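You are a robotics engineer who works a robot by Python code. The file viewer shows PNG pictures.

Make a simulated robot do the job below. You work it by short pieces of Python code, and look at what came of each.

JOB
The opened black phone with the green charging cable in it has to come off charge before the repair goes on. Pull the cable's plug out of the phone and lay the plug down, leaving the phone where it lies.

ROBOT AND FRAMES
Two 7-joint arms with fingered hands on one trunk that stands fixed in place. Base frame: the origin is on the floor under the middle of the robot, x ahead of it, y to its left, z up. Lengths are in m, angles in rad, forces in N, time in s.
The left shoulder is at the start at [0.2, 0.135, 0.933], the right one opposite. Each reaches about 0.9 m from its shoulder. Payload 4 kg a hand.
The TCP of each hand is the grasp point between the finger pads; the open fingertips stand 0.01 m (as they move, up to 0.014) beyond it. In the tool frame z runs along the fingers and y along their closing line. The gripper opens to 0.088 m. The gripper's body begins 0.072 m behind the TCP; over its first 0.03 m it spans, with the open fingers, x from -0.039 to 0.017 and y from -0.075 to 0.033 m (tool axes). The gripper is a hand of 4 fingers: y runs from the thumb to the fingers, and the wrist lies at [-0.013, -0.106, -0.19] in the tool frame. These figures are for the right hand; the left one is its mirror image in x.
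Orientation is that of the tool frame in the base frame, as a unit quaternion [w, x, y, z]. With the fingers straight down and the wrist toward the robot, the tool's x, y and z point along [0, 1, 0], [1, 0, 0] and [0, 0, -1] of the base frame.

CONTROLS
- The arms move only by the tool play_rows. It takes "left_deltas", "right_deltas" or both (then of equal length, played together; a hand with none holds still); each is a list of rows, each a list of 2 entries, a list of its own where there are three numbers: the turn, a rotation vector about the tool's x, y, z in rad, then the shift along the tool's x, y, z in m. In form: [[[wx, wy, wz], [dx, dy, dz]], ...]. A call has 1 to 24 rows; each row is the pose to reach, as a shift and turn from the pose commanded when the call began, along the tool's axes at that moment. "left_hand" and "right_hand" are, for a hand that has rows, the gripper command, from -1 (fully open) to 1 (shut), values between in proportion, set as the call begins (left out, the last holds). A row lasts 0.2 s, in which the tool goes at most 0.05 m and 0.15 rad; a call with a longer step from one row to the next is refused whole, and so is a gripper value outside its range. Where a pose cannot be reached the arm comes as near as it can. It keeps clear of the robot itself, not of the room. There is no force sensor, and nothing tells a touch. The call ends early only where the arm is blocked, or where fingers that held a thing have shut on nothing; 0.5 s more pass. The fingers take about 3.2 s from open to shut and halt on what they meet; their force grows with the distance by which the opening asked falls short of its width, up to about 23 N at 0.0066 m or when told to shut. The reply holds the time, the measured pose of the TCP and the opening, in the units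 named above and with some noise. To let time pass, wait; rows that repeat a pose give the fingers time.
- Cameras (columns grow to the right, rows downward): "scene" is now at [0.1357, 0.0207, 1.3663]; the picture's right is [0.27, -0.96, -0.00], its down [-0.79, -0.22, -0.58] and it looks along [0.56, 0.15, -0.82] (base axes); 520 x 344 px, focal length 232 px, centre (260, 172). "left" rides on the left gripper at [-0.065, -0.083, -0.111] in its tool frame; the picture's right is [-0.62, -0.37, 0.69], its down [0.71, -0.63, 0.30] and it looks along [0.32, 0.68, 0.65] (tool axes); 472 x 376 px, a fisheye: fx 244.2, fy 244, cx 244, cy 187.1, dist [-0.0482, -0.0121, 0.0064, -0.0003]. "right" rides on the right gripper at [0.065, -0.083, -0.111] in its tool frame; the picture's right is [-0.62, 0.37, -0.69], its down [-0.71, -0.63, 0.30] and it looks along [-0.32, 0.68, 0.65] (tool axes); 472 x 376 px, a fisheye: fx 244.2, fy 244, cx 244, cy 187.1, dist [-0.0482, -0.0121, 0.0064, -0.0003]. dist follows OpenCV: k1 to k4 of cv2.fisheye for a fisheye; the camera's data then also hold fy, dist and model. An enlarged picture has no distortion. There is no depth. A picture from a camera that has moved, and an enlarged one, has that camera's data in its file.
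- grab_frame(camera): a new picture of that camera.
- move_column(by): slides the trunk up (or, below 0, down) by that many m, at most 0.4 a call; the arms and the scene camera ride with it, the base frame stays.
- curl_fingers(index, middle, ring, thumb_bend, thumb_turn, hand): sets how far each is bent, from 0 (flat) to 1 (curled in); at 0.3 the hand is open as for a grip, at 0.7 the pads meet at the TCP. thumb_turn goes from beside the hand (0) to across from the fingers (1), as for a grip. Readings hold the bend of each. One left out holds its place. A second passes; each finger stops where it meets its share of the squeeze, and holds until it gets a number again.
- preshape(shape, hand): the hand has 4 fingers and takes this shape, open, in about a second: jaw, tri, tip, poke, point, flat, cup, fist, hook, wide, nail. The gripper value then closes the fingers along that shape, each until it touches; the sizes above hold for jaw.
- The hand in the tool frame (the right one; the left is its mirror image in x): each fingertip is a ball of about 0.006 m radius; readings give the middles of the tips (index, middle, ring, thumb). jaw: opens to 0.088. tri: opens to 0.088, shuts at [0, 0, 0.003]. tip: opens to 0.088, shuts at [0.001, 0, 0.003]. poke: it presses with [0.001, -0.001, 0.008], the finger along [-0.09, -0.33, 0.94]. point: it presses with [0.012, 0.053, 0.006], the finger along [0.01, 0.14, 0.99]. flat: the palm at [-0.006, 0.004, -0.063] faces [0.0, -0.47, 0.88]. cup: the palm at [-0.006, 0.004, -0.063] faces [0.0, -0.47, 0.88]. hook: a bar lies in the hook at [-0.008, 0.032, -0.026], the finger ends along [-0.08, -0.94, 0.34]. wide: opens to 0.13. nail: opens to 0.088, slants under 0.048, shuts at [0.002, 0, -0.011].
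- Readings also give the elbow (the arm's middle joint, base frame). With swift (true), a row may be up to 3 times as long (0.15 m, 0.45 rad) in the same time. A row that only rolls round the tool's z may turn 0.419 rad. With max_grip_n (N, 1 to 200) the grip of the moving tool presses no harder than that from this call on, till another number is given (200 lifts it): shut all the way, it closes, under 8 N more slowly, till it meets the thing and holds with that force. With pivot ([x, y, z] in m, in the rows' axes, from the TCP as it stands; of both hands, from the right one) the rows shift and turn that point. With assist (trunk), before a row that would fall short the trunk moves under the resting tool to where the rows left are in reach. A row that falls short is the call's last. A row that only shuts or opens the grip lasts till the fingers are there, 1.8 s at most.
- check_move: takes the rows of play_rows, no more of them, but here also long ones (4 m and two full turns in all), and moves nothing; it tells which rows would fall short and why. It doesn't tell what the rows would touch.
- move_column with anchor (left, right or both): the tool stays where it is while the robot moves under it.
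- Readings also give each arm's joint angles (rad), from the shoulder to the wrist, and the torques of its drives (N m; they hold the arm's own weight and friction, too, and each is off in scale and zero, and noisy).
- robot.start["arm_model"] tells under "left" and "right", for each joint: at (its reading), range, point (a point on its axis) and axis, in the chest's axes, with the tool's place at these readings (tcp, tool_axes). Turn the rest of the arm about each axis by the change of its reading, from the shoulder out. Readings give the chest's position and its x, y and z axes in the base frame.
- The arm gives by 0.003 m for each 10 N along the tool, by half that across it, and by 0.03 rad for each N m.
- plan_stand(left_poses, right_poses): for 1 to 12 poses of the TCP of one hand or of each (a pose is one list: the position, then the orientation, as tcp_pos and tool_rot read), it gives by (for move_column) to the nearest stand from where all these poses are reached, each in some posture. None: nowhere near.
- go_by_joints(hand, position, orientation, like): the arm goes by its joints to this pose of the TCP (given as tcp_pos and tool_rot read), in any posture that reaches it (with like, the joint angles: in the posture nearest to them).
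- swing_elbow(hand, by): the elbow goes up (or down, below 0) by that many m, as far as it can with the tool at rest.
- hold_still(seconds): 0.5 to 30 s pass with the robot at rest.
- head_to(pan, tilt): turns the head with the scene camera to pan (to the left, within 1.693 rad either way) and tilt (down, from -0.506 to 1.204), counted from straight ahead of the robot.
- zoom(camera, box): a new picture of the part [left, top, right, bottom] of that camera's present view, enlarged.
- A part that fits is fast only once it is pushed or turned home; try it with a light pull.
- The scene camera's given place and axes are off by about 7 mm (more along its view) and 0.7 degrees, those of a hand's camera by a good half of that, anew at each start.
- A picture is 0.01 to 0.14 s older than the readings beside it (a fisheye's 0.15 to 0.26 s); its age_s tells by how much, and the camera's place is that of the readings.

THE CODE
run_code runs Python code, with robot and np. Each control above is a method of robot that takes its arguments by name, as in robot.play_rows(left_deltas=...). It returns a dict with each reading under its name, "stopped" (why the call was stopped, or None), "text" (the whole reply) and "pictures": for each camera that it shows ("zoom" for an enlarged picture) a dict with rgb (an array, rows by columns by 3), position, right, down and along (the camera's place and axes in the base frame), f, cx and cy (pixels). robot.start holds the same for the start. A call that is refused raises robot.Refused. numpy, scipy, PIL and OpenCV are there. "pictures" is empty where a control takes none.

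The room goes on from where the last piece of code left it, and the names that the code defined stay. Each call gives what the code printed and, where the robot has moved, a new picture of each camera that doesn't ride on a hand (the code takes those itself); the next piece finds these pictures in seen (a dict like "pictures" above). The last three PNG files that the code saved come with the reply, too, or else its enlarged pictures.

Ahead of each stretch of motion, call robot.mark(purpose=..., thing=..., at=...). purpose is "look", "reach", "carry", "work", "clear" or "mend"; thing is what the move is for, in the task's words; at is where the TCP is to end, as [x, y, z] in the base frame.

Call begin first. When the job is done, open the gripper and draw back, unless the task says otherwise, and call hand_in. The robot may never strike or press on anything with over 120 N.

Request:
begin()

```text
The code runs in /workdir/runs/start0.
t: 0.0
left_tcp_pos: [0.5748, 0.2782, 0.9596]
left_tool_rot: [-0.001, 0.707, 0.707, 0.0]
left_width: 0.0876
left_shape: jaw
left_bend: [0.3, 0.3, 0.3, 0.3, 0.97]
left_fingertips: [[-0.0047, 0.0485, 0.0015], [0.0083, 0.0504, 0.0029], [0.0232, 0.0495, -0.0005], [0.0, -0.0502, 0.001]]
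left_joint angles: [0.257, -0.045, -0.265, 2.19, 0.642, 0.506, -1.016]
left_joint torques: [-0.1, -7.04, -0.33, -6.29, 0.24, -0.29, 0.0]
left_elbow: [0.2157, 0.1499, 1.2937]
right_tcp_pos: [0.5043, -0.1755, 0.9214]
right_tool_rot: [0.0, 0.708, 0.707, -0.001]
right_width: 0.0876
right_shape: jaw
right_bend: [0.3, 0.3, 0.3, 0.3, 0.97]
right_fingertips: [[0.0052, 0.0494, 0.0014], [-0.0092, 0.0502, 0.0032], [-0.0228, 0.0501, 0.0005], [-0.0001, -0.0508, 0.0009]]
right_joint angles: [0.099, -0.286, -0.133, 2.548, 0.41, 0.267, -0.6]
right_joint torques: [-0.66, -2.75, 0.33, -6.09, 0.15, -0.37, 0.08]
right_elbow: [0.1346, -0.1292, 1.2865]
trunk travel left (down, up): [-0.388, 0.382]
chest position: [0.202, -0.0012, 0.9322]
chest axes: [[1.0, 0.0, -0.001], [0.0, 1.0, -0.0001], [0.001, 0.0001, 1.0]]
head pan, tilt: [0.271, 0.956]
at 0 s; pictures: scene
```

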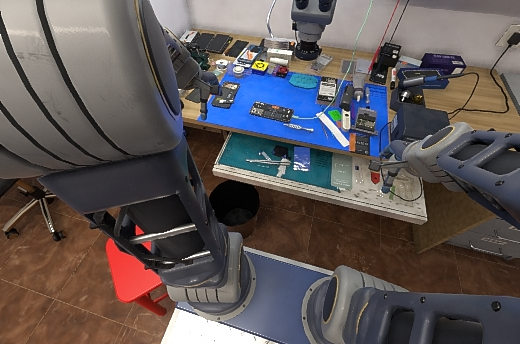

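```python
from PIL import Image
import cv2
print(robot.start.keys())
print(robot.start['arm_model'])
z=robot.zoom(camera='scene',box=[180,20,440,192])
Image.fromarray(z['pictures']['zoom']['rgb']).save('a.png')
print({k:v for k,v in z['pictures']['zoom'].items() if k!='rgb'}, z['pictures']['zoom']['rgb'].shape)
z2=robot.zoom(camera='scene',box=[243,85,333,145])
Image.fromarray(z2['pictures']['zoom']['rgb']).save('b.png')
print({k:v for k,v in z2['pictures']['zoom'].items() if k!='rgb'})
print(z2['text'])
```

```text
dict_keys(['stopped', 'text', 't', 'left_tcp_pos', 'left_tool_rot', 'left_width', 'left_shape', 'left_bend', 'left_fingertips', 'left_joint angles', 'left_joint torques', 'left_elbow', 'right_tcp_pos', 'right_tool_rot', 'right_width', 'right_shape', 'right_bend', 'right_fingertips', 'right_joint angles', 'right_joint torques', 'right_elbow', 'trunk travel left (down, up)', 'chest position', 'chest axes', 'head pan, tilt', 'pictures', 'arm_model'])
{'left': {'at': [0.25709, -0.04485, -0.26477, 2.19056, 0.64246, 0.50597, -1.01665], 'range': [[-2.16421, 2.16421], [-1.46608, 2.05949], [-2.56563, 2.56563], [0.03491, 2.56563], [-2.86234, 2.86234], [-2.00713, 2.00713], [-3.00197, 3.00197]], 'point': [[-0.0008, 0.1349, -0.1495], [-0.0009, 0.1349, 0.0005], [-0.0058, 0.1337, 0.1085], [0.0151, 0.1492, 0.3621], [0.1071, 0.2018, 0.3375], [0.2659, 0.2914, 0.2193], [0.3081, 0.2914, 0.1634]], 'axis': [[-0.001, -0.0001, 1.0], [-0.2543, 0.9671, -0.0002], [0.0445, 0.0115, -0.9989], [-0.4982, 0.867, -0.0122], [-0.7307, -0.4122, 0.5442], [-0.6786, 0.5263, -0.5124], [-0.6026, -0.0001, 0.798]], 'slides': [False, False, False, False, False, False, False], 'tcp': [0.372, 0.2788, 0.0296], 'tool_axes': [[0.0, 1.0, 0.0001], [1.0, 0.0, 0.001], [0.001, 0.0001, -1.0]]}, 'right': {'at': [0.09931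, -0.28588, -0.13195, 2.54888, 0.4098, 0.26669, -0.60039], 'range': [[-2.16421, 2.16421], [-1.46608, 2.05949], [-2.56563, 2.56563], [0.03491, 2.56563], [-2.86234, 2.86234], [-2.00713, 2.00713], [-3.00197, 3.00197]], 'point': [[-0.0008, -0.1351, -0.1495], [-0.0009, -0.1351, 0.0005], [-0.0314, -0.132, 0.1042], [-0.0679, -0.1333, 0.3565], [0.0321, -0.1549, 0.3196], [0.1962, -0.1873, 0.1808], [0.2383, -0.1873, 0.1249]], 'axis': [[0.001, 0.0001, -1.0], [0.0991, 0.9951, 0.0002], [-0.2816, 0.0279, 0.9591], [0.2238, 0.9739, 0.0374], [0.7548, -0.1489, -0.6388], [0.4509, 0.8251, 0.3404], [0.6025, 0.0, -0.7981]], 'slides': [False, False, False, False, False, False, False], 'tcp': [0.3022, -0.1747, -0.0089], 'tool_axes': [[0.0, 1.0, 0.0], [1.0, 0.0, 0.0009], [0.0009, 0.0, -1.0]]}}
{'position': array([0.1357, 0.0207, 1.3663]), 'right': array([ 2.668e-01, -9.637e-01, -2.000e-04]), 'down': array([-0.7877, -0.218 , -0.5762]), 'along': array([ 0.5553,  0.1539, -0.8173]), 'f': 464.3, 'cx': 160.0, 'cy': 304.0, 'age_s': 0.048} (344, 520, 3)
{'position': array([0.1357, 0.0207, 1.3663]), 'right': array([ 2.668e-01, -9.637e-01, -2.000e-04]), 'down': array([-0.7877, -0.218 , -0.5762]), 'along': array([ 0.5553,  0.1539, -0.8173]), 'f': 1330.9, 'cx': 99.5, 'cy': 498.8, 'age_s': 0.048}
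5.73 times; it has an f, cx and cy of its own
at 0 s; pictures: a.png, b.png
```

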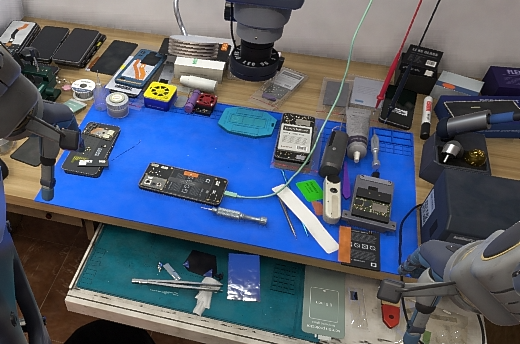

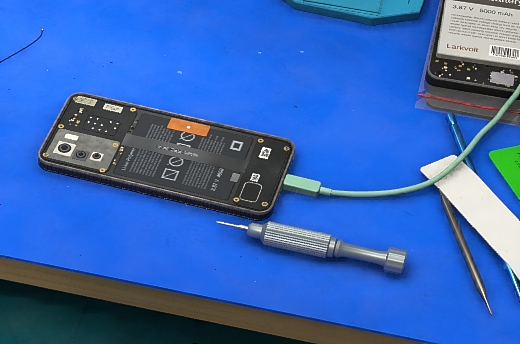

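```python
def cam(p): return {k:v for k,v in p.items() if k!='rgb'}
def save(p,n,s=1):
    im=Image.fromarray(p['rgb'] if isinstance(p,dict) else p)
    if s!=1: im=im.resize((int(im.width*s),int(im.height*s)),Image.BICUBIC)
    im.save(n)
S0=robot.start['pictures']['scene']; ZB=z2['pictures']['zoom']; ZA=z['pictures']['zoom']
L0=robot.grab_frame(camera='left')['pictures']['left']
R0=robot.grab_frame(camera='right')['pictures']['right']
print(cam(L0));print(cam(R0))
save(L0,'l.png',2);save(R0,'r.png',2);save(S0,'s.png',2)
```

```text
{'position': array([0.4896, 0.2146, 1.0712]), 'right': array([-0.3695, -0.6208, -0.6915]), 'down': array([-0.6296,  0.7146, -0.3052]), 'along': array([ 0.6835,  0.3226, -0.6549]), 'f': 244.2, 'cx': 244.0, 'cy': 187.1, 'fy': 244.0, 'dist': array([-0.0482, -0.0121,  0.0064, -0.0003]), 'model': 'fisheye', 'age_s': 0.172}
{'position': array([ 0.4203, -0.1099,  1.0337]), 'right': array([ 0.3697, -0.62  ,  0.6921]), 'down': array([-0.6301, -0.7147, -0.3037]), 'along': array([ 0.6829, -0.3238, -0.6548]), 'f': 244.2, 'cx': 244.0, 'cy': 187.1, 'fy': 244.0, 'dist': array([-0.0482, -0.0121,  0.0064, -0.0003]), 'model': 'fisheye', 'age_s': 0.181}
at 0 s; pictures: l.png, r.png, s.png
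```

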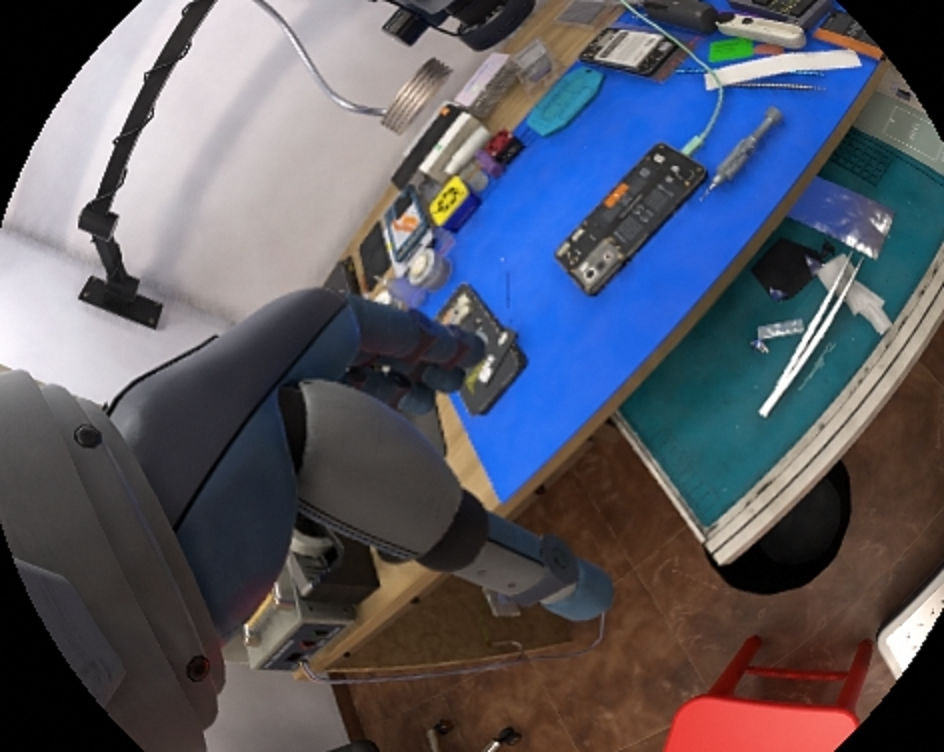

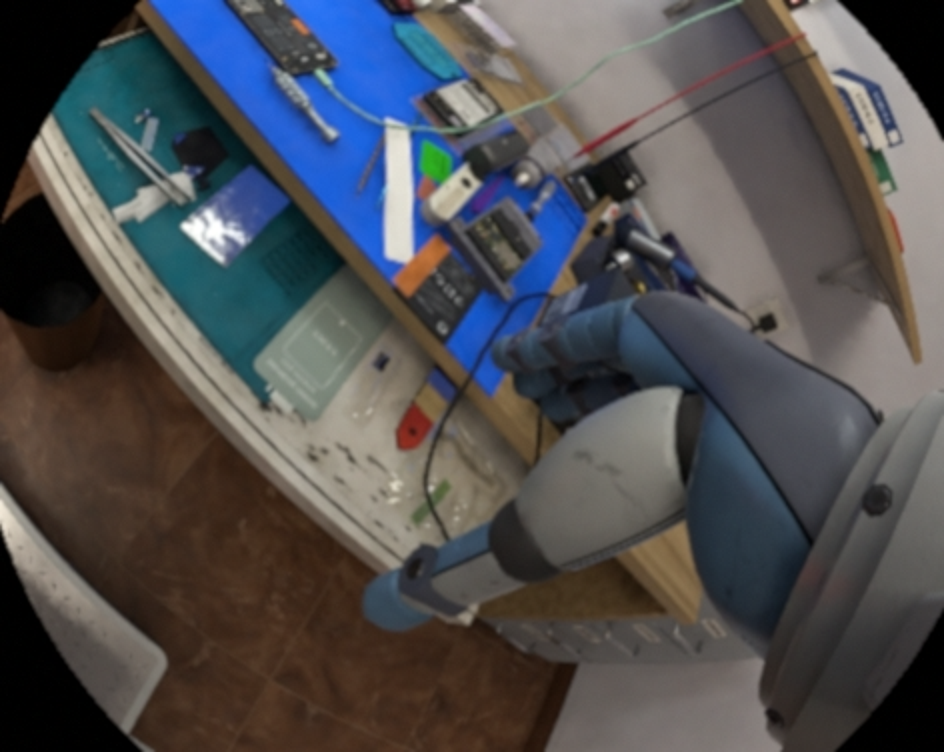

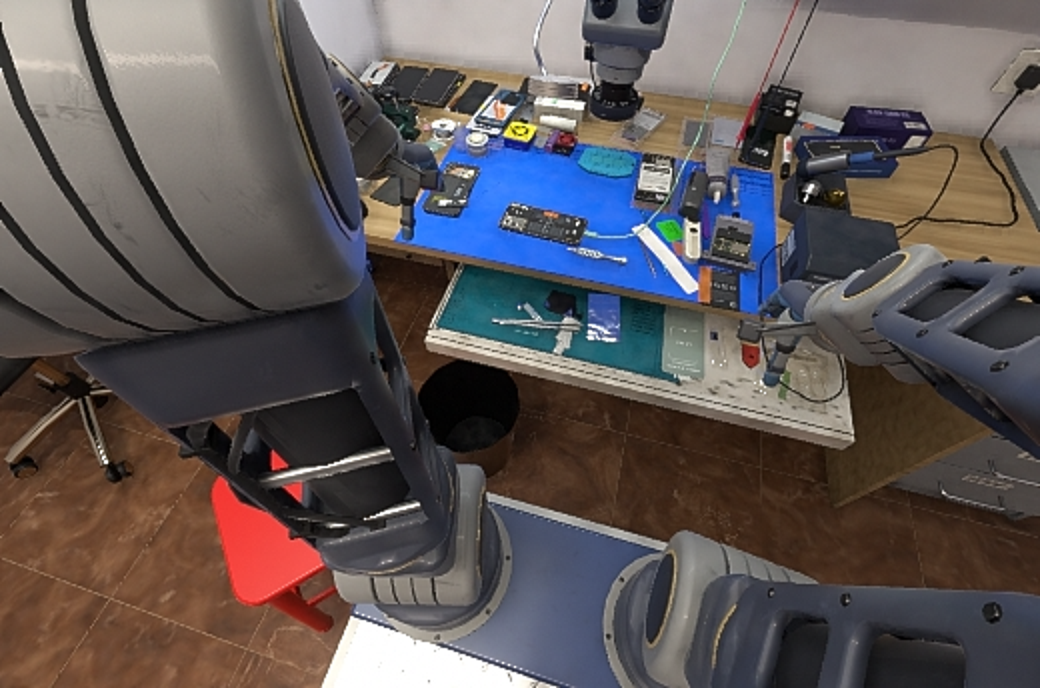

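```python
ZL=robot.zoom(camera='left',box=[265,40,405,152])['pictures']['zoom']
ZR=robot.zoom(camera='right',box=[105,0,205,80])['pictures']['zoom']
print(cam(ZL));print(cam(ZR))
save(ZL,'l.png',2);save(ZR,'r.png',2);save(ZB,'s.png',2)
```

```text
{'position': array([0.4896, 0.2146, 1.0712]), 'right': array([-0.3695, -0.6208, -0.6915]), 'down': array([-0.6296,  0.7146, -0.3052]), 'along': array([ 0.6835,  0.3226, -0.6549]), 'f': 513.4, 'cx': -44.8, 'cy': 509.5, 'age_s': 0.172}
{'position': array([ 0.4203, -0.1099,  1.0337]), 'right': array([ 0.3697, -0.62  ,  0.6921]), 'down': array([-0.6301, -0.7147, -0.3037]), 'along': array([ 0.6829, -0.3238, -0.6548]), 'f': 589.4, 'cx': 567.6, 'cy': 754.9, 'age_s': 0.181}
at 0 s; pictures: l.png, r.png, s.png
```

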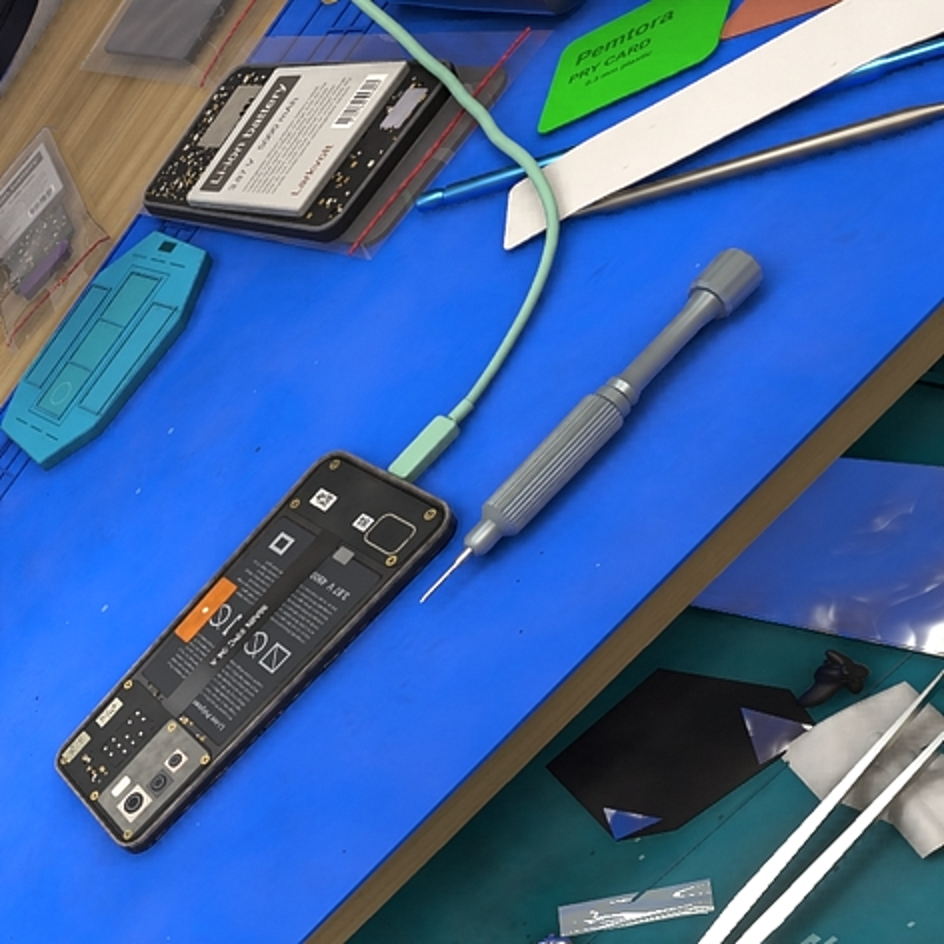

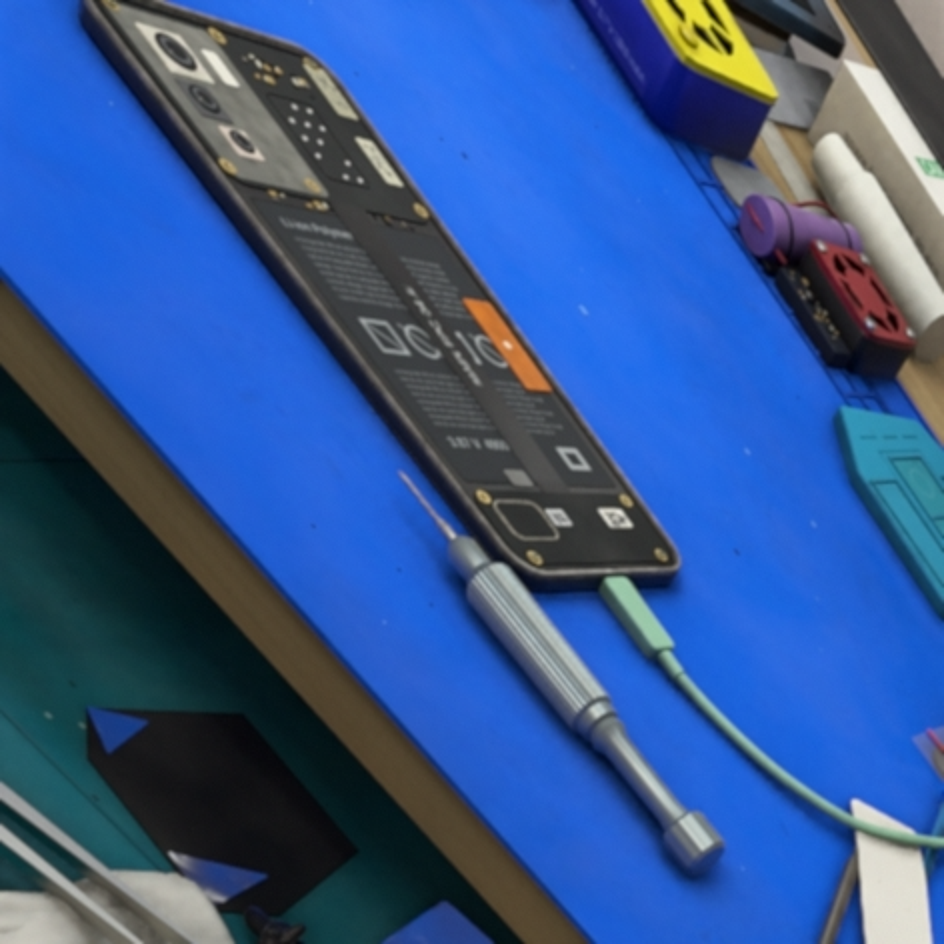

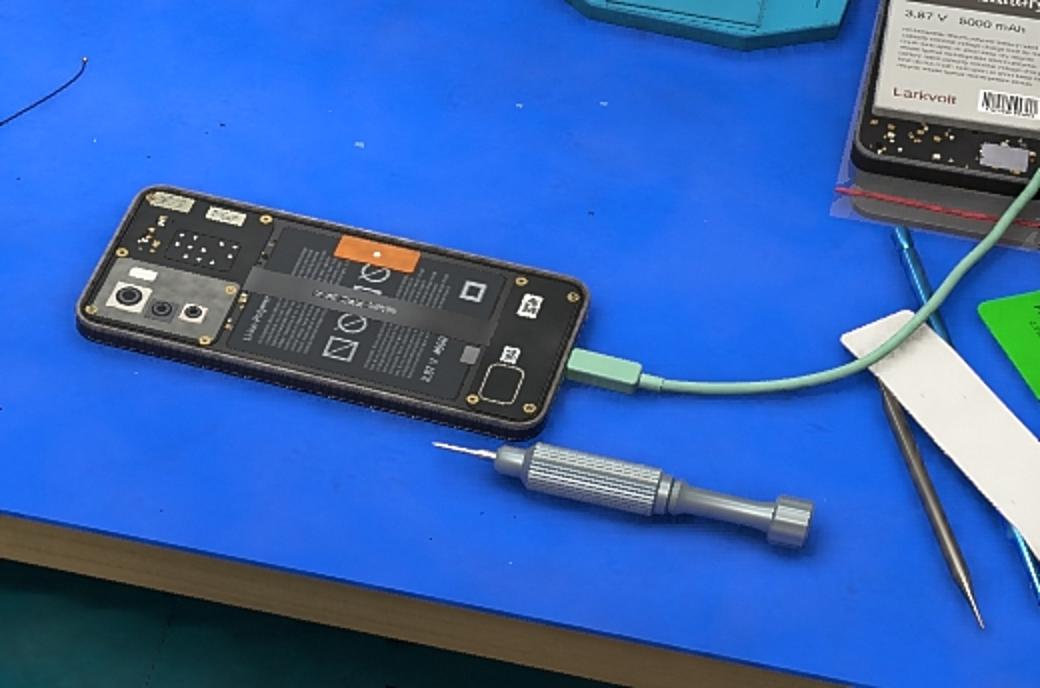

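```python
def ray(c,u,v,s=1):
    if s!=1: u=(u+0.5)/s-0.5; v=(v+0.5)/s-0.5
    if c.get('model')=='fisheye':
        K=np.array([[c['f'],0,c['cx']],[0,c['fy'],c['cy']],[0,0,1.]])
        x,y=cv2.fisheye.undistortPoints(np.array([[[u,v]]],float),K,np.array(c['dist'],float))[0,0]
    else:
        x=(u-c['cx'])/c['f']; y=(v-c['cy'])/c['f']
    d=x*np.array(c['right'])+y*np.array(c['down'])+np.array(c['along'])
    return np.array(c['position']),d/np.linalg.norm(d)
def tri(rs):
    A=np.zeros((3,3));b=np.zeros(3)
    for o,d in rs:
        M=np.eye(3)-np.outer(d,d);A+=M;b+=M@o
    p=np.linalg.solve(A,b)
    return p,[float(np.linalg.norm(np.cross(p-o,d))) for o,d in rs]
def onz(c,u,v,zz,s=1):
    o,d=ray(c,u,v,s);return o+d*(zz-o[2])/d[2]
def proj(c,p,s=1):
    q=np.array(p)-c['position'];x,y,w=q@c['right'],q@c['down'],q@c['along']
    if c.get('model')=='fisheye':
        K=np.array([[c['f'],0,c['cx']],[0,c['fy'],c['cy']],[0,0,1.]])
        u,v=cv2.fisheye.distortPoints(np.array([[[x/w,y/w]]]),K,np.array(c['dist'],float))[0,0]
    else: u,v=c['f']*x/w+c['cx'],c['f']*y/w+c['cy']
    return np.array([(u+.5)*s-.5,(v+.5)*s-.5])
np.set_printoptions(precision=4,suppress=True)
pts={'A':((573,297),(335,465),(661,555)),'B':((529,408),(429,515),(534,558)),'C':((473,399),(391,560),(484,497)),
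'D':((521,282),(295,503),(626,500)),'or':((377,254),(205,609),(507,344)),'E':((265,219),(128,684),(420,211)),
'F':((205,340),(205,759),(227,166)),'G':((92,310),(127,833),(112,4)),'H':((122,252),(94,795),(217,36)),
'sdtip':((434,444),(421,602),(402,472)),'strip':((841,338),(505,249),(853,800)),'plugrear':((639,374),(450,421),(660,648)),'speck':((359,144),(143,410),(583,310))}
for k,(a,b,c) in pts.items():
    rs=[ray(ZB,*a,2),ray(ZL,*b,2),ray(ZR,*c,2)]
    p,e=tri(rs);p2,e2=tri(rs[1:])
    print(k,p,np.array(e),'| LR',p2,np.array(e2))
```

```text
A [0.8377 0.0887 0.7674] [0.0116 0.0047 0.0071] | LR [0.8325 0.0887 0.764 ] [0.0013 0.0013]
B [0.7816 0.0922 0.7678] [0.0109 0.004  0.007 ] | LR [0.7778 0.0923 0.7638] [0.0016 0.0016]
C [0.7803 0.1103 0.7683] [0.0109 0.0041 0.0069] | LR [0.7767 0.1104 0.7642] [0.0014 0.0014]
D [0.8404 0.1068 0.7678] [0.0113 0.0045 0.007 ] | LR [0.8353 0.1067 0.7645] [0.0014 0.0014]
or [0.8401 0.1563 0.7684] [0.0117 0.0046 0.0073] | LR [0.8349 0.1561 0.765 ] [0.0015 0.0015]
E [0.8476 0.1971 0.768 ] [0.0121 0.0049 0.0074] | LR [0.842  0.1965 0.7646] [0.0014 0.0014]
F [0.7828 0.2005 0.7691] [0.0114 0.0044 0.0071] | LR [0.7792 0.2005 0.7647] [0.0014 0.0014]
G [0.7875 0.2404 0.7691] [0.0111 0.0043 0.0068] | LR [0.7839 0.2404 0.7649] [0.0013 0.0013]
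H [0.8176 0.2391 0.7687] [0.0118 0.0048 0.0071] | LR [0.813  0.2388 0.7648] [0.0013 0.0013]
sdtip [0.7567 0.1179 0.7688] [0.0106 0.0043 0.0063] | LR [0.7535 0.1181 0.7645] [0.001 0.001]
strip [ 0.8474 -0.0003  0.7628] [0.0112 0.004  0.0074] | LR [0.842  0.0001 0.7598] [0.0019 0.0019]
plugrear [0.8063 0.0612 0.7668] [0.0121 0.0045 0.0077] | LR [0.8016 0.0615 0.7628] [0.0017 0.0017]
speck [0.831  0.1402 0.8256] [0.0218 0.0244 0.0283] | LR [0.8303 0.1284 0.8225] [0.0238 0.0238]
at 0 s; pictures: none, as the robot has not moved
```

```python
a=robot.zoom(camera='scene',box=[360,110,490,200])['pictures']['zoom']
ZS2=robot.zoom(camera='scene',box=[240,0,430,126])['pictures']['zoom']
ZR2=robot.zoom(camera='right',box=[150,0,330,140])['pictures']['zoom']
save(a,'a.png',2);save(ZS2,'b.png',2);save(ZR2,'c.png',2)
print(tri([ray(S0,615,104,2),ray(L0,495,25,2)]))
```

```text
(array([1.0069, 0.0784, 0.9159]), [0.006295037646500162, 0.006295037646500172])
at 0 s; pictures: a.png, b.png, c.png
```

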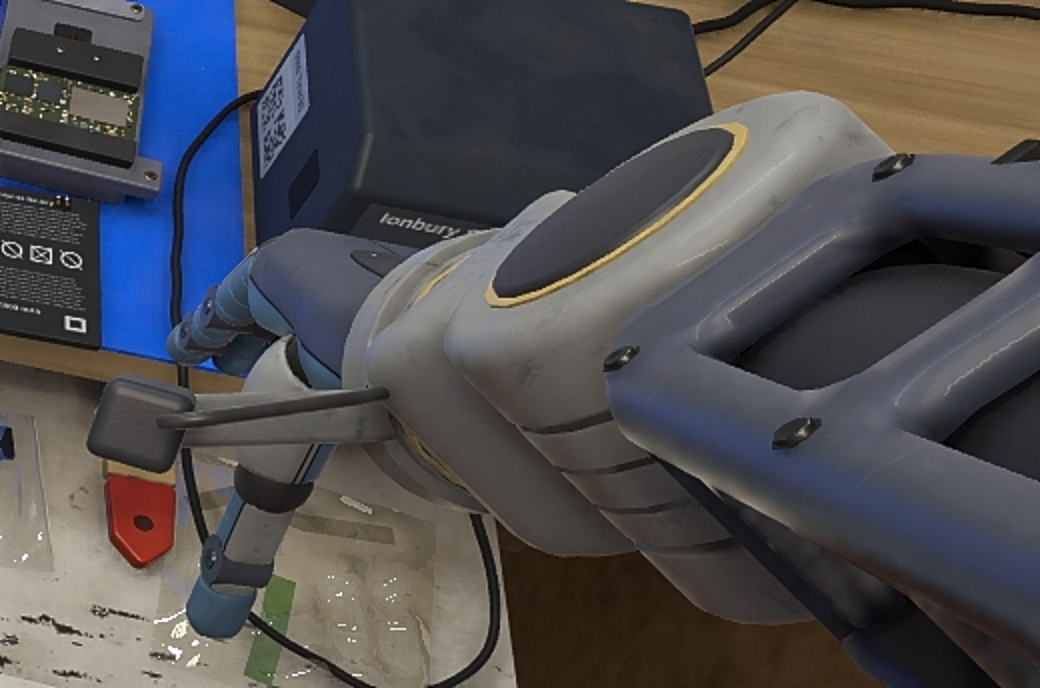

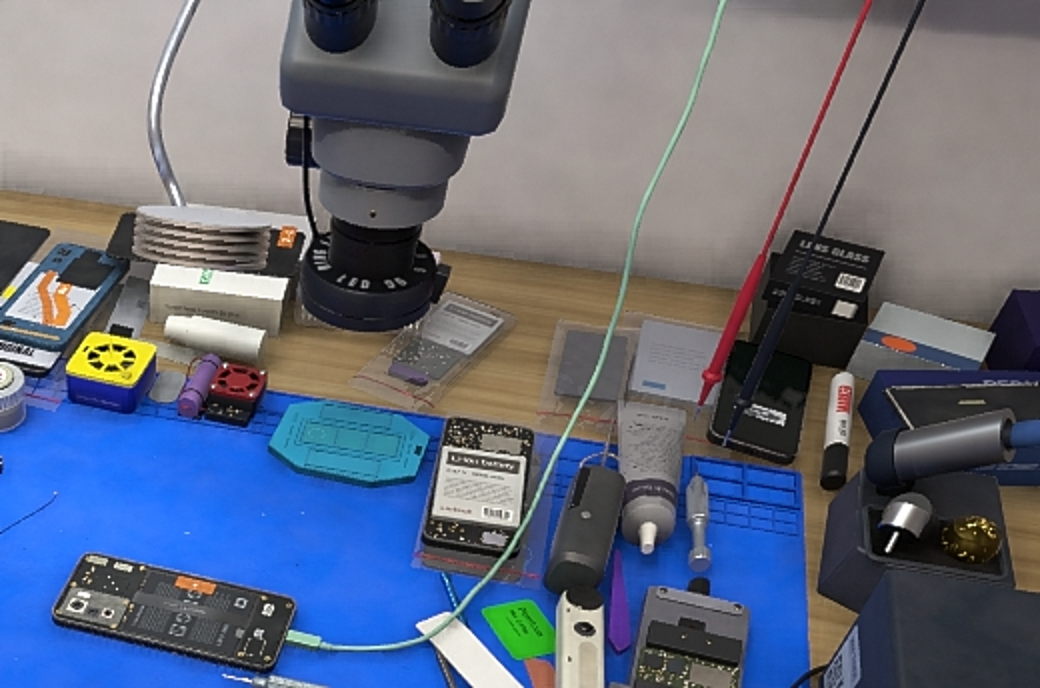

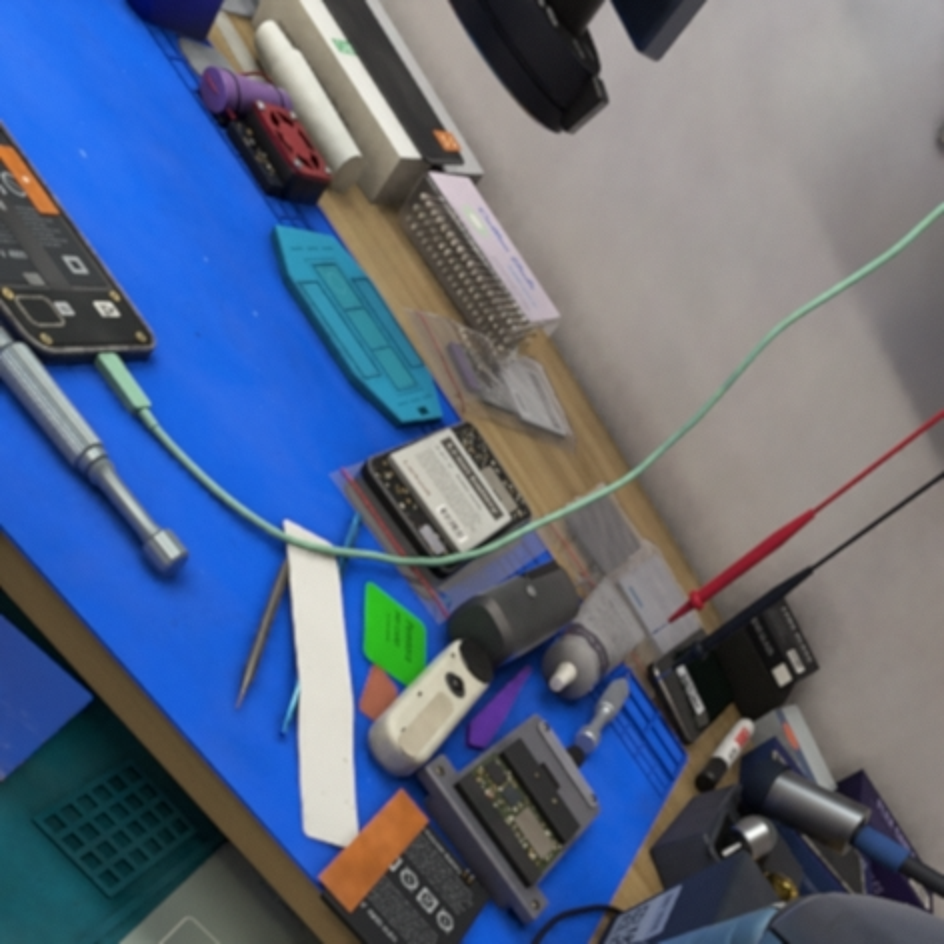

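```python
from scipy.spatial.transform import Rotation as Rot, Slerp
cr=np.array([(146,415),(175,452),(215,490),(260,522),(310,545),(370,556),(430,561),(490,548),(550,518),(620,483),(690,423),(770,337),(860,275),(940,210)],float)
crd=np.concatenate([np.linspace(cr[i],cr[i+1],30) for i in range(len(cr)-1)])
for c,uv in [(ZL,(470,400)),(ZL,(510,340)),(ZL,(543,275)),(ZL,(552,220)),(ZL,(530,165)),(ZL,(485,120)),(ZL,(430,62)),(ZL,(362,3)),(L0,(650,22)),(L0,(625,2))]:
    best=min((tri([ray(c,*uv,2),ray(ZR2,*q,2)]) for q in crd),key=lambda t:abs(t[1][0]))
    print(uv,best[0],best[1][0])
zt=0.7645
for n,uv in {'far side a':(310,470),'far side b':(62,752),'near side a':(444,537),'near side b':(150,838)}.items(): print(n,onz(ZL,*uv,zt,2))
print('plug top L',[onz(ZL,*uv,0.763,2) for uv in [(389,467),(408,477),(457,426),(439,415)]])
print('plug top R',[onz(ZR,*uv,0.763,2) for uv in [(604,577),(629,577),(674,644),(650,649)]])
for a_,b_ in [((488,530),(470,555)),((615,392),(592,712)),((735,275),(697,843))]:
    print('sd',tri([ray(ZL,*a_,2),ray(ZR,*b_,2)]))
for a_,b_ in [((114,549),(583,310)),((143,410),(748,451)),((542,565),(313,525))]:
    print('speck',tri([ray(ZL,*a_,2),ray(ZR,*b_,2)]))
```

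```text
(470, 400) [0.8165 0.0453 0.7501] 6.740811124785333e-05
(510, 340) [0.8174 0.0247 0.7538] 2.5397973397302822e-05
(543, 275) [0.8208 0.0049 0.7593] 1.6343238486632934e-05
(552, 220) [ 0.8314 -0.0106  0.7634] 6.362394781618154e-05
(530, 165) [ 0.8569 -0.0265  0.766 ] 0.00010641685589497278
(485, 120) [ 0.8944 -0.0414  0.7667] 0.00021405535943092228
(430, 62) [ 0.9362 -0.0564  0.7746] 4.7163986307833646e-05
(362, 3) [ 0.9793 -0.0668  0.7905] 0.0002356344924621742
(650, 22) [ 0.9724 -0.0658  0.7883] 8.156722452874587e-05
(625, 2) [ 1.0065 -0.0746  0.8147] 0.0002188553852249833
far side a [0.8433 0.0931 0.7645]
far side b [0.8488 0.235  0.7645]
near side a [0.7671 0.0964 0.7645]
near side b [0.7749 0.2354 0.7645]
plug top L [array([0.812 , 0.0815, 0.763 ]), array([0.8011, 0.0823, 0.763 ]), array([0.7995, 0.0614, 0.763 ]), array([0.8101, 0.0598, 0.763 ])]
plug top R [array([0.7985, 0.0845, 0.763 ]), array([0.8093, 0.0835, 0.763 ]), array([0.806 , 0.0612, 0.763 ]), array([0.7939, 0.0612, 0.763 ])]
sd (array([0.7494, 0.0916, 0.7683]), [0.0014636417249058356, 0.0014636417249057748])
sd (array([0.7466, 0.0437, 0.77  ]), [0.0026226138019591495, 0.0026226138019589816])
sd (array([0.7471, 0.0023, 0.7672]), [0.0014359634367311087, 0.0014359634367312243])
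speck (array([0.8762, 0.1604, 0.7792]), [0.009554090911360068, 0.009554090911359926])
speck (array([0.9072, 0.1108, 0.7854]), [0.01321724151481336, 0.013217241514813224])
speck (array([0.7109, 0.1001, 0.7742]), [0.007844179320548612, 0.007844179320548761])
at 0 s; pictures: none, as the robot has not moved
```

```python
def q2R(q): return Rot.from_quat([q[1],q[2],q[3],q[0]])
def R2q(R): x=R.as_quat(); return [x[3],x[0],x[1],x[2]]
Rdown=Rot.from_matrix(np.array([[0,1,0],[1,0,0],[0,0,-1.]]).T)
cmd={h:(np.array(robot.start[h+'_tcp_pos']),Rdown) for h in('left','right')}
def ori(yaw,tilt=0,pitch=0):
    # tilt>0: the hand's body leans to the right (-y)
    return Rot.from_euler('z',yaw,degrees=True)*Rot.from_euler('y',pitch,degrees=True)*Rot.from_euler('x',tilt,degrees=True)*Rdown
def rows_for(h,poses,frm=None):
    p0,Ra=frm or cmd[h]
    return [[(Ra.inv()*R).as_rotvec().tolist(),Ra.inv().apply(np.array(p)-p0).tolist()] for p,R in poses]
def path(h,p1,R1,n,via=None):
    p0,Ra=cmd[h];p1=np.array(p1,float)
    sl=Slerp([0,1],Rot.concatenate([Ra,R1]));out=[]
    for i in range(1,n+1):
        s=min(1,0.5-0.5*np.cos(np.pi*i/n))
        p=p0+(p1-p0)*s if via is None else (1-s)**2*p0+2*s*(1-s)*np.array(via)+s*s*p1
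        out.append((p,sl(s)))
    return out
def show(r,hs=('left','right')):
    print('t',r['t'],'stopped',r['stopped'])
    for h in hs:
        for k in('tcp_pos','tool_rot','width','bend','fingertips','joint torques'): print(' ',h,k,r.get(h+'_'+k))
def go(h,poses,**kw):
    r=robot.play_rows(**{h+'_deltas':rows_for(h,poses)},**kw)
    cmd[h]=(np.array(poses[-1][0]),poses[-1][1]); return r
print(ori(-3,20).apply([0,0,-1]))
for tilt in (0,15,25):
    c=robot.check_move(left_deltas=rows_for('left',path('left',[0.811,0.205,0.767],ori(-3),16)),right_deltas=rows_for('right',path('right',[0.803,0.071,0.766],ori(-3,tilt),16)))
    print(tilt,c['text'])
```

```text
[-0.0179 -0.3416  0.9397]
0 every row is in reach
left fingertips at the last pose, as now bent (base frame): [[0.858, 0.198, 0.767], [0.86, 0.212, 0.766], [0.86, 0.226, 0.769], [0.759, 0.208, 0.768]]
right fingertips at the last pose, as now bent (base frame): [[0.851, 0.074, 0.765], [0.851, 0.06, 0.764], [0.851, 0.046, 0.767], [0.752, 0.074, 0.766]]
15 every row is in reach
left fingertips at the last pose, as now bent (base frame): [[0.858, 0.198, 0.767], [0.86, 0.212, 0.766], [0.86, 0.226, 0.769], [0.759, 0.208, 0.768]]
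right fingertips at the last pose, as now bent (base frame): [[0.851, 0.075, 0.767], [0.851, 0.061, 0.762], [0.851, 0.047, 0.761], [0.752, 0.075, 0.766]]
25 every row is in reach
left fingertips at the last pose, as now bent (base frame): [[0.858, 0.198, 0.767], [0.86, 0.212, 0.766], [0.86, 0.226, 0.769], [0.759, 0.208, 0.768]]
right fingertips at the last pose, as now bent (base frame): [[0.851, 0.075, 0.768], [0.851, 0.062, 0.761], [0.851, 0.048, 0.758], [0.752, 0.075, 0.766]]
at 0 s; pictures: scene
```

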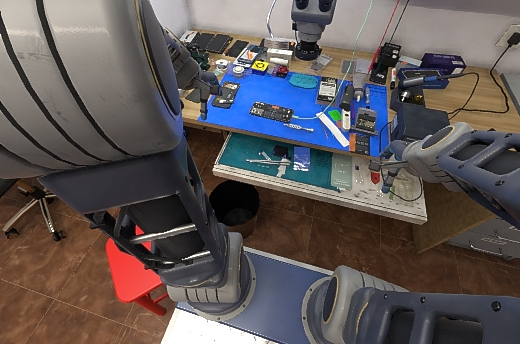

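```python
robot.mark(purpose='reach',thing="green cable's plug",at=[0.803,0.071,0.766])
r=robot.preshape(shape='tip',hand='right');show(r)
R1=robot.grab_frame(camera='right')['pictures']['right'];save(R1,'r.png',2)
```

```text
t 0.9 stopped None
  left tcp_pos [0.5748, 0.278, 0.9598]
  left tool_rot [-0.001, 0.707, 0.707, 0.0]
  left width 0.0876
  left bend [0.3, 0.3, 0.3, 0.3, 0.97]
  left fingertips [[-0.0047, 0.0485, 0.0015], [0.0083, 0.0504, 0.0029], [0.0232, 0.0495, -0.0005], [0.0, -0.0502, 0.001]]
  left joint torques [-0.01, -7.18, -0.38, -6.38, 0.26, -0.27, -0.02]
  right tcp_pos [0.5043, -0.1757, 0.9216]
  right tool_rot [0.0, 0.708, 0.707, -0.001]
  right width 0.0879
  right bend [0.31, 0.9, 0.92, 0.33, 0.97]
  right fingertips [[0.0, 0.0492, 0.0024], [-0.0081, -0.003, -0.0356], [-0.0212, -0.006, -0.042], [-0.0001, -0.0508, 0.0009]]
  right joint torques [-0.67, -2.72, 0.38, -6.02, 0.16, -0.38, 0.07]
at 1 s; pictures: scene, r.png
```

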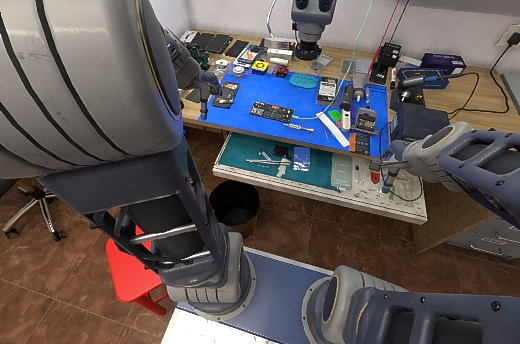

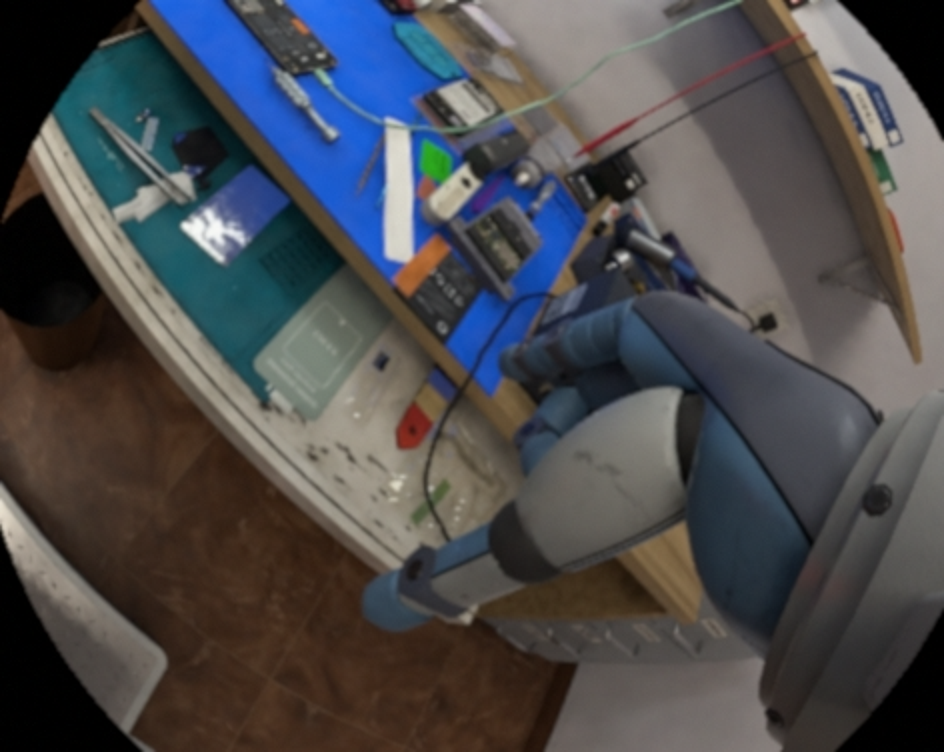

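```python
robot.mark(purpose='reach',thing='opened black phone (to hold it by its edges)',at=[0.811,0.208,0.767])
RL=ori(-3,-4)
r=go('left',path('left',[0.810,0.208,0.805],RL,11,via=[0.77,0.22,0.92]));show(r,['left'])
rL1=r
L1=robot.grab_frame(camera='left')['pictures']['left'];save(L1,'l.png',2)
print(cam(L1))
```

```text
t 4.2 stopped None
  left tcp_pos [0.8076, 0.2095, 0.8066]
  left tool_rot [0.022, 0.725, 0.688, -0.025]
  left width 0.0876
  left bend [0.3, 0.3, 0.3, 0.3, 0.97]
  left fingertips [[-0.0047, 0.0485, 0.0015], [0.0083, 0.0504, 0.0029], [0.0232, 0.0495, -0.0005], [0.0, -0.0502, 0.001]]
  left joint torques [-0.44, -18.73, -0.45, -6.14, 0.11, -0.34, 0.05]
{'position': array([0.7217, 0.155 , 0.9237]), 'right': array([-0.403 , -0.6446, -0.6497]), 'down': array([-0.5928,  0.7247, -0.3513]), 'along': array([ 0.6973,  0.2436, -0.6741]), 'f': 244.2, 'cx': 244.0, 'cy': 187.1, 'fy': 244.0, 'dist': array([-0.0482, -0.0121,  0.0064, -0.0003]), 'model': 'fisheye', 'age_s': 0.165}
at 4 s; pictures: scene, l.png
```

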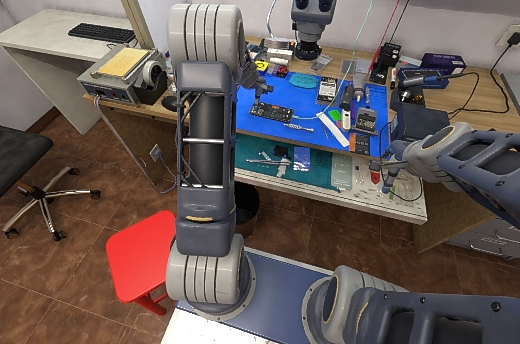

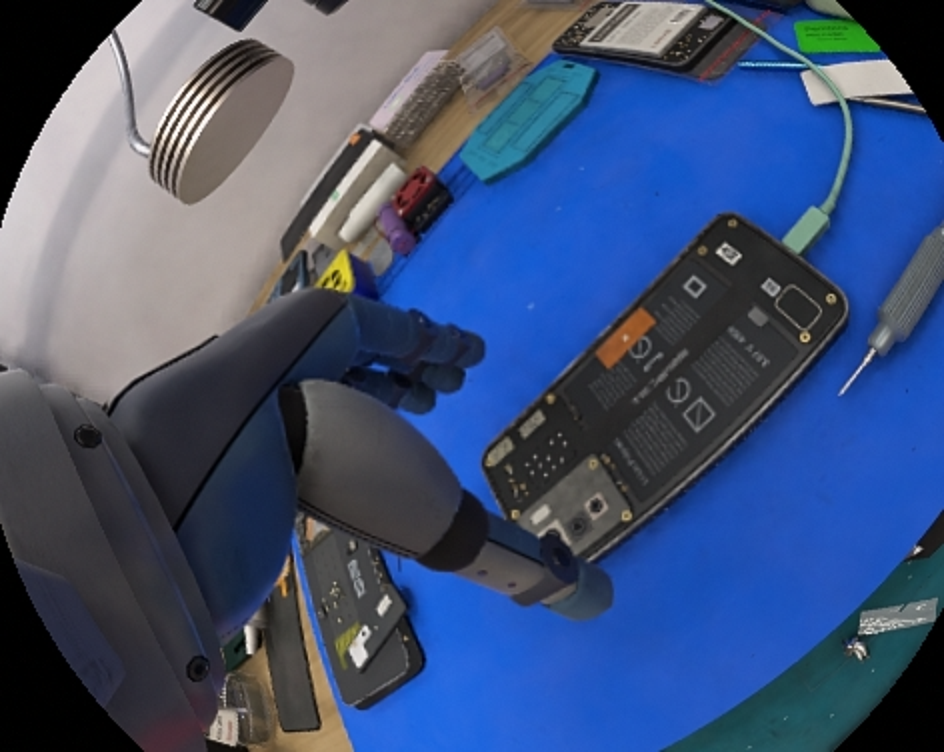

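```python
zz=robot.zoom(camera='left',box=[325,80,455,210]);ZL1=zz['pictures']['zoom'];print(zz['text'],cam(ZL1))
ZL2=robot.zoom(camera='left',box=[180,145,350,315])['pictures']['zoom']
ZS3=robot.zoom(camera='scene',box=[230,78,320,138])['pictures']['zoom']
def overlay(c,ps,s=2,rad=0.006,col=(255,0,0)):
    im=np.array(Image.fromarray(c['rgb']).resize((c['rgb'].shape[1]*s,c['rgb'].shape[0]*s),Image.BICUBIC))
    for p in ps:
        d=np.array(p)-c['position'];d/=np.linalg.norm(d);e1=np.cross(d,[0,0,1.]);e1/=np.linalg.norm(e1);e2=np.cross(d,e1)
        pl=np.array([proj(c,p+rad*(np.cos(t)*e1+np.sin(t)*e2),s) for t in np.linspace(0,6.283,40)])
        cv2.polylines(im,[np.round(pl*16).astype(np.int32)],True,col,1,cv2.LINE_AA,4)
    return im
def tips(r,h): return np.array(r[h+'_tcp_pos'])+q2R(r[h+'_tool_rot']).apply(np.array(r[h+'_fingertips']))
save(ZL1,'a.png',2);save(overlay(ZL2,tips(rL1,'left')),'b.png');save(overlay(ZS3,tips(rL1,'left')),'c.png')
print(tips(rL1,'left'),cam(ZS3),rL1['chest position'],rL1['chest axes'])
```

```text
1.71 times; it has an f, cx and cy of its own {'position': array([0.7217, 0.155 , 0.9237]), 'right': array([-0.403 , -0.6446, -0.6497]), 'down': array([-0.5928,  0.7247, -0.3513]), 'along': array([ 0.6973,  0.2436, -0.6741]), 'f': 417.5, 'cx': -145.3, 'cy': 363.6, 'age_s': 0.165}
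[[0.8558 0.2022 0.8053]
 [0.8583 0.2149 0.803 ]
 [0.8582 0.2301 0.8054]
 [0.7575 0.2121 0.8057]] {'position': array([0.1361, 0.0207, 1.3663]), 'right': array([ 0.2668, -0.9637, -0.0003]), 'down': array([-0.7879, -0.218 , -0.576 ]), 'along': array([ 0.555 ,  0.1539, -0.8175]), 'f': 1330.9, 'cx': 174.0, 'cy': 538.9, 'age_s': 0.041} [0.2022, -0.0012, 0.9322] [[1.0, 0.0, -0.0013], [0.0, 1.0, -0.0001], [0.0013, 0.0001, 1.0]]
at 4 s; pictures: a.png, b.png, c.png
```

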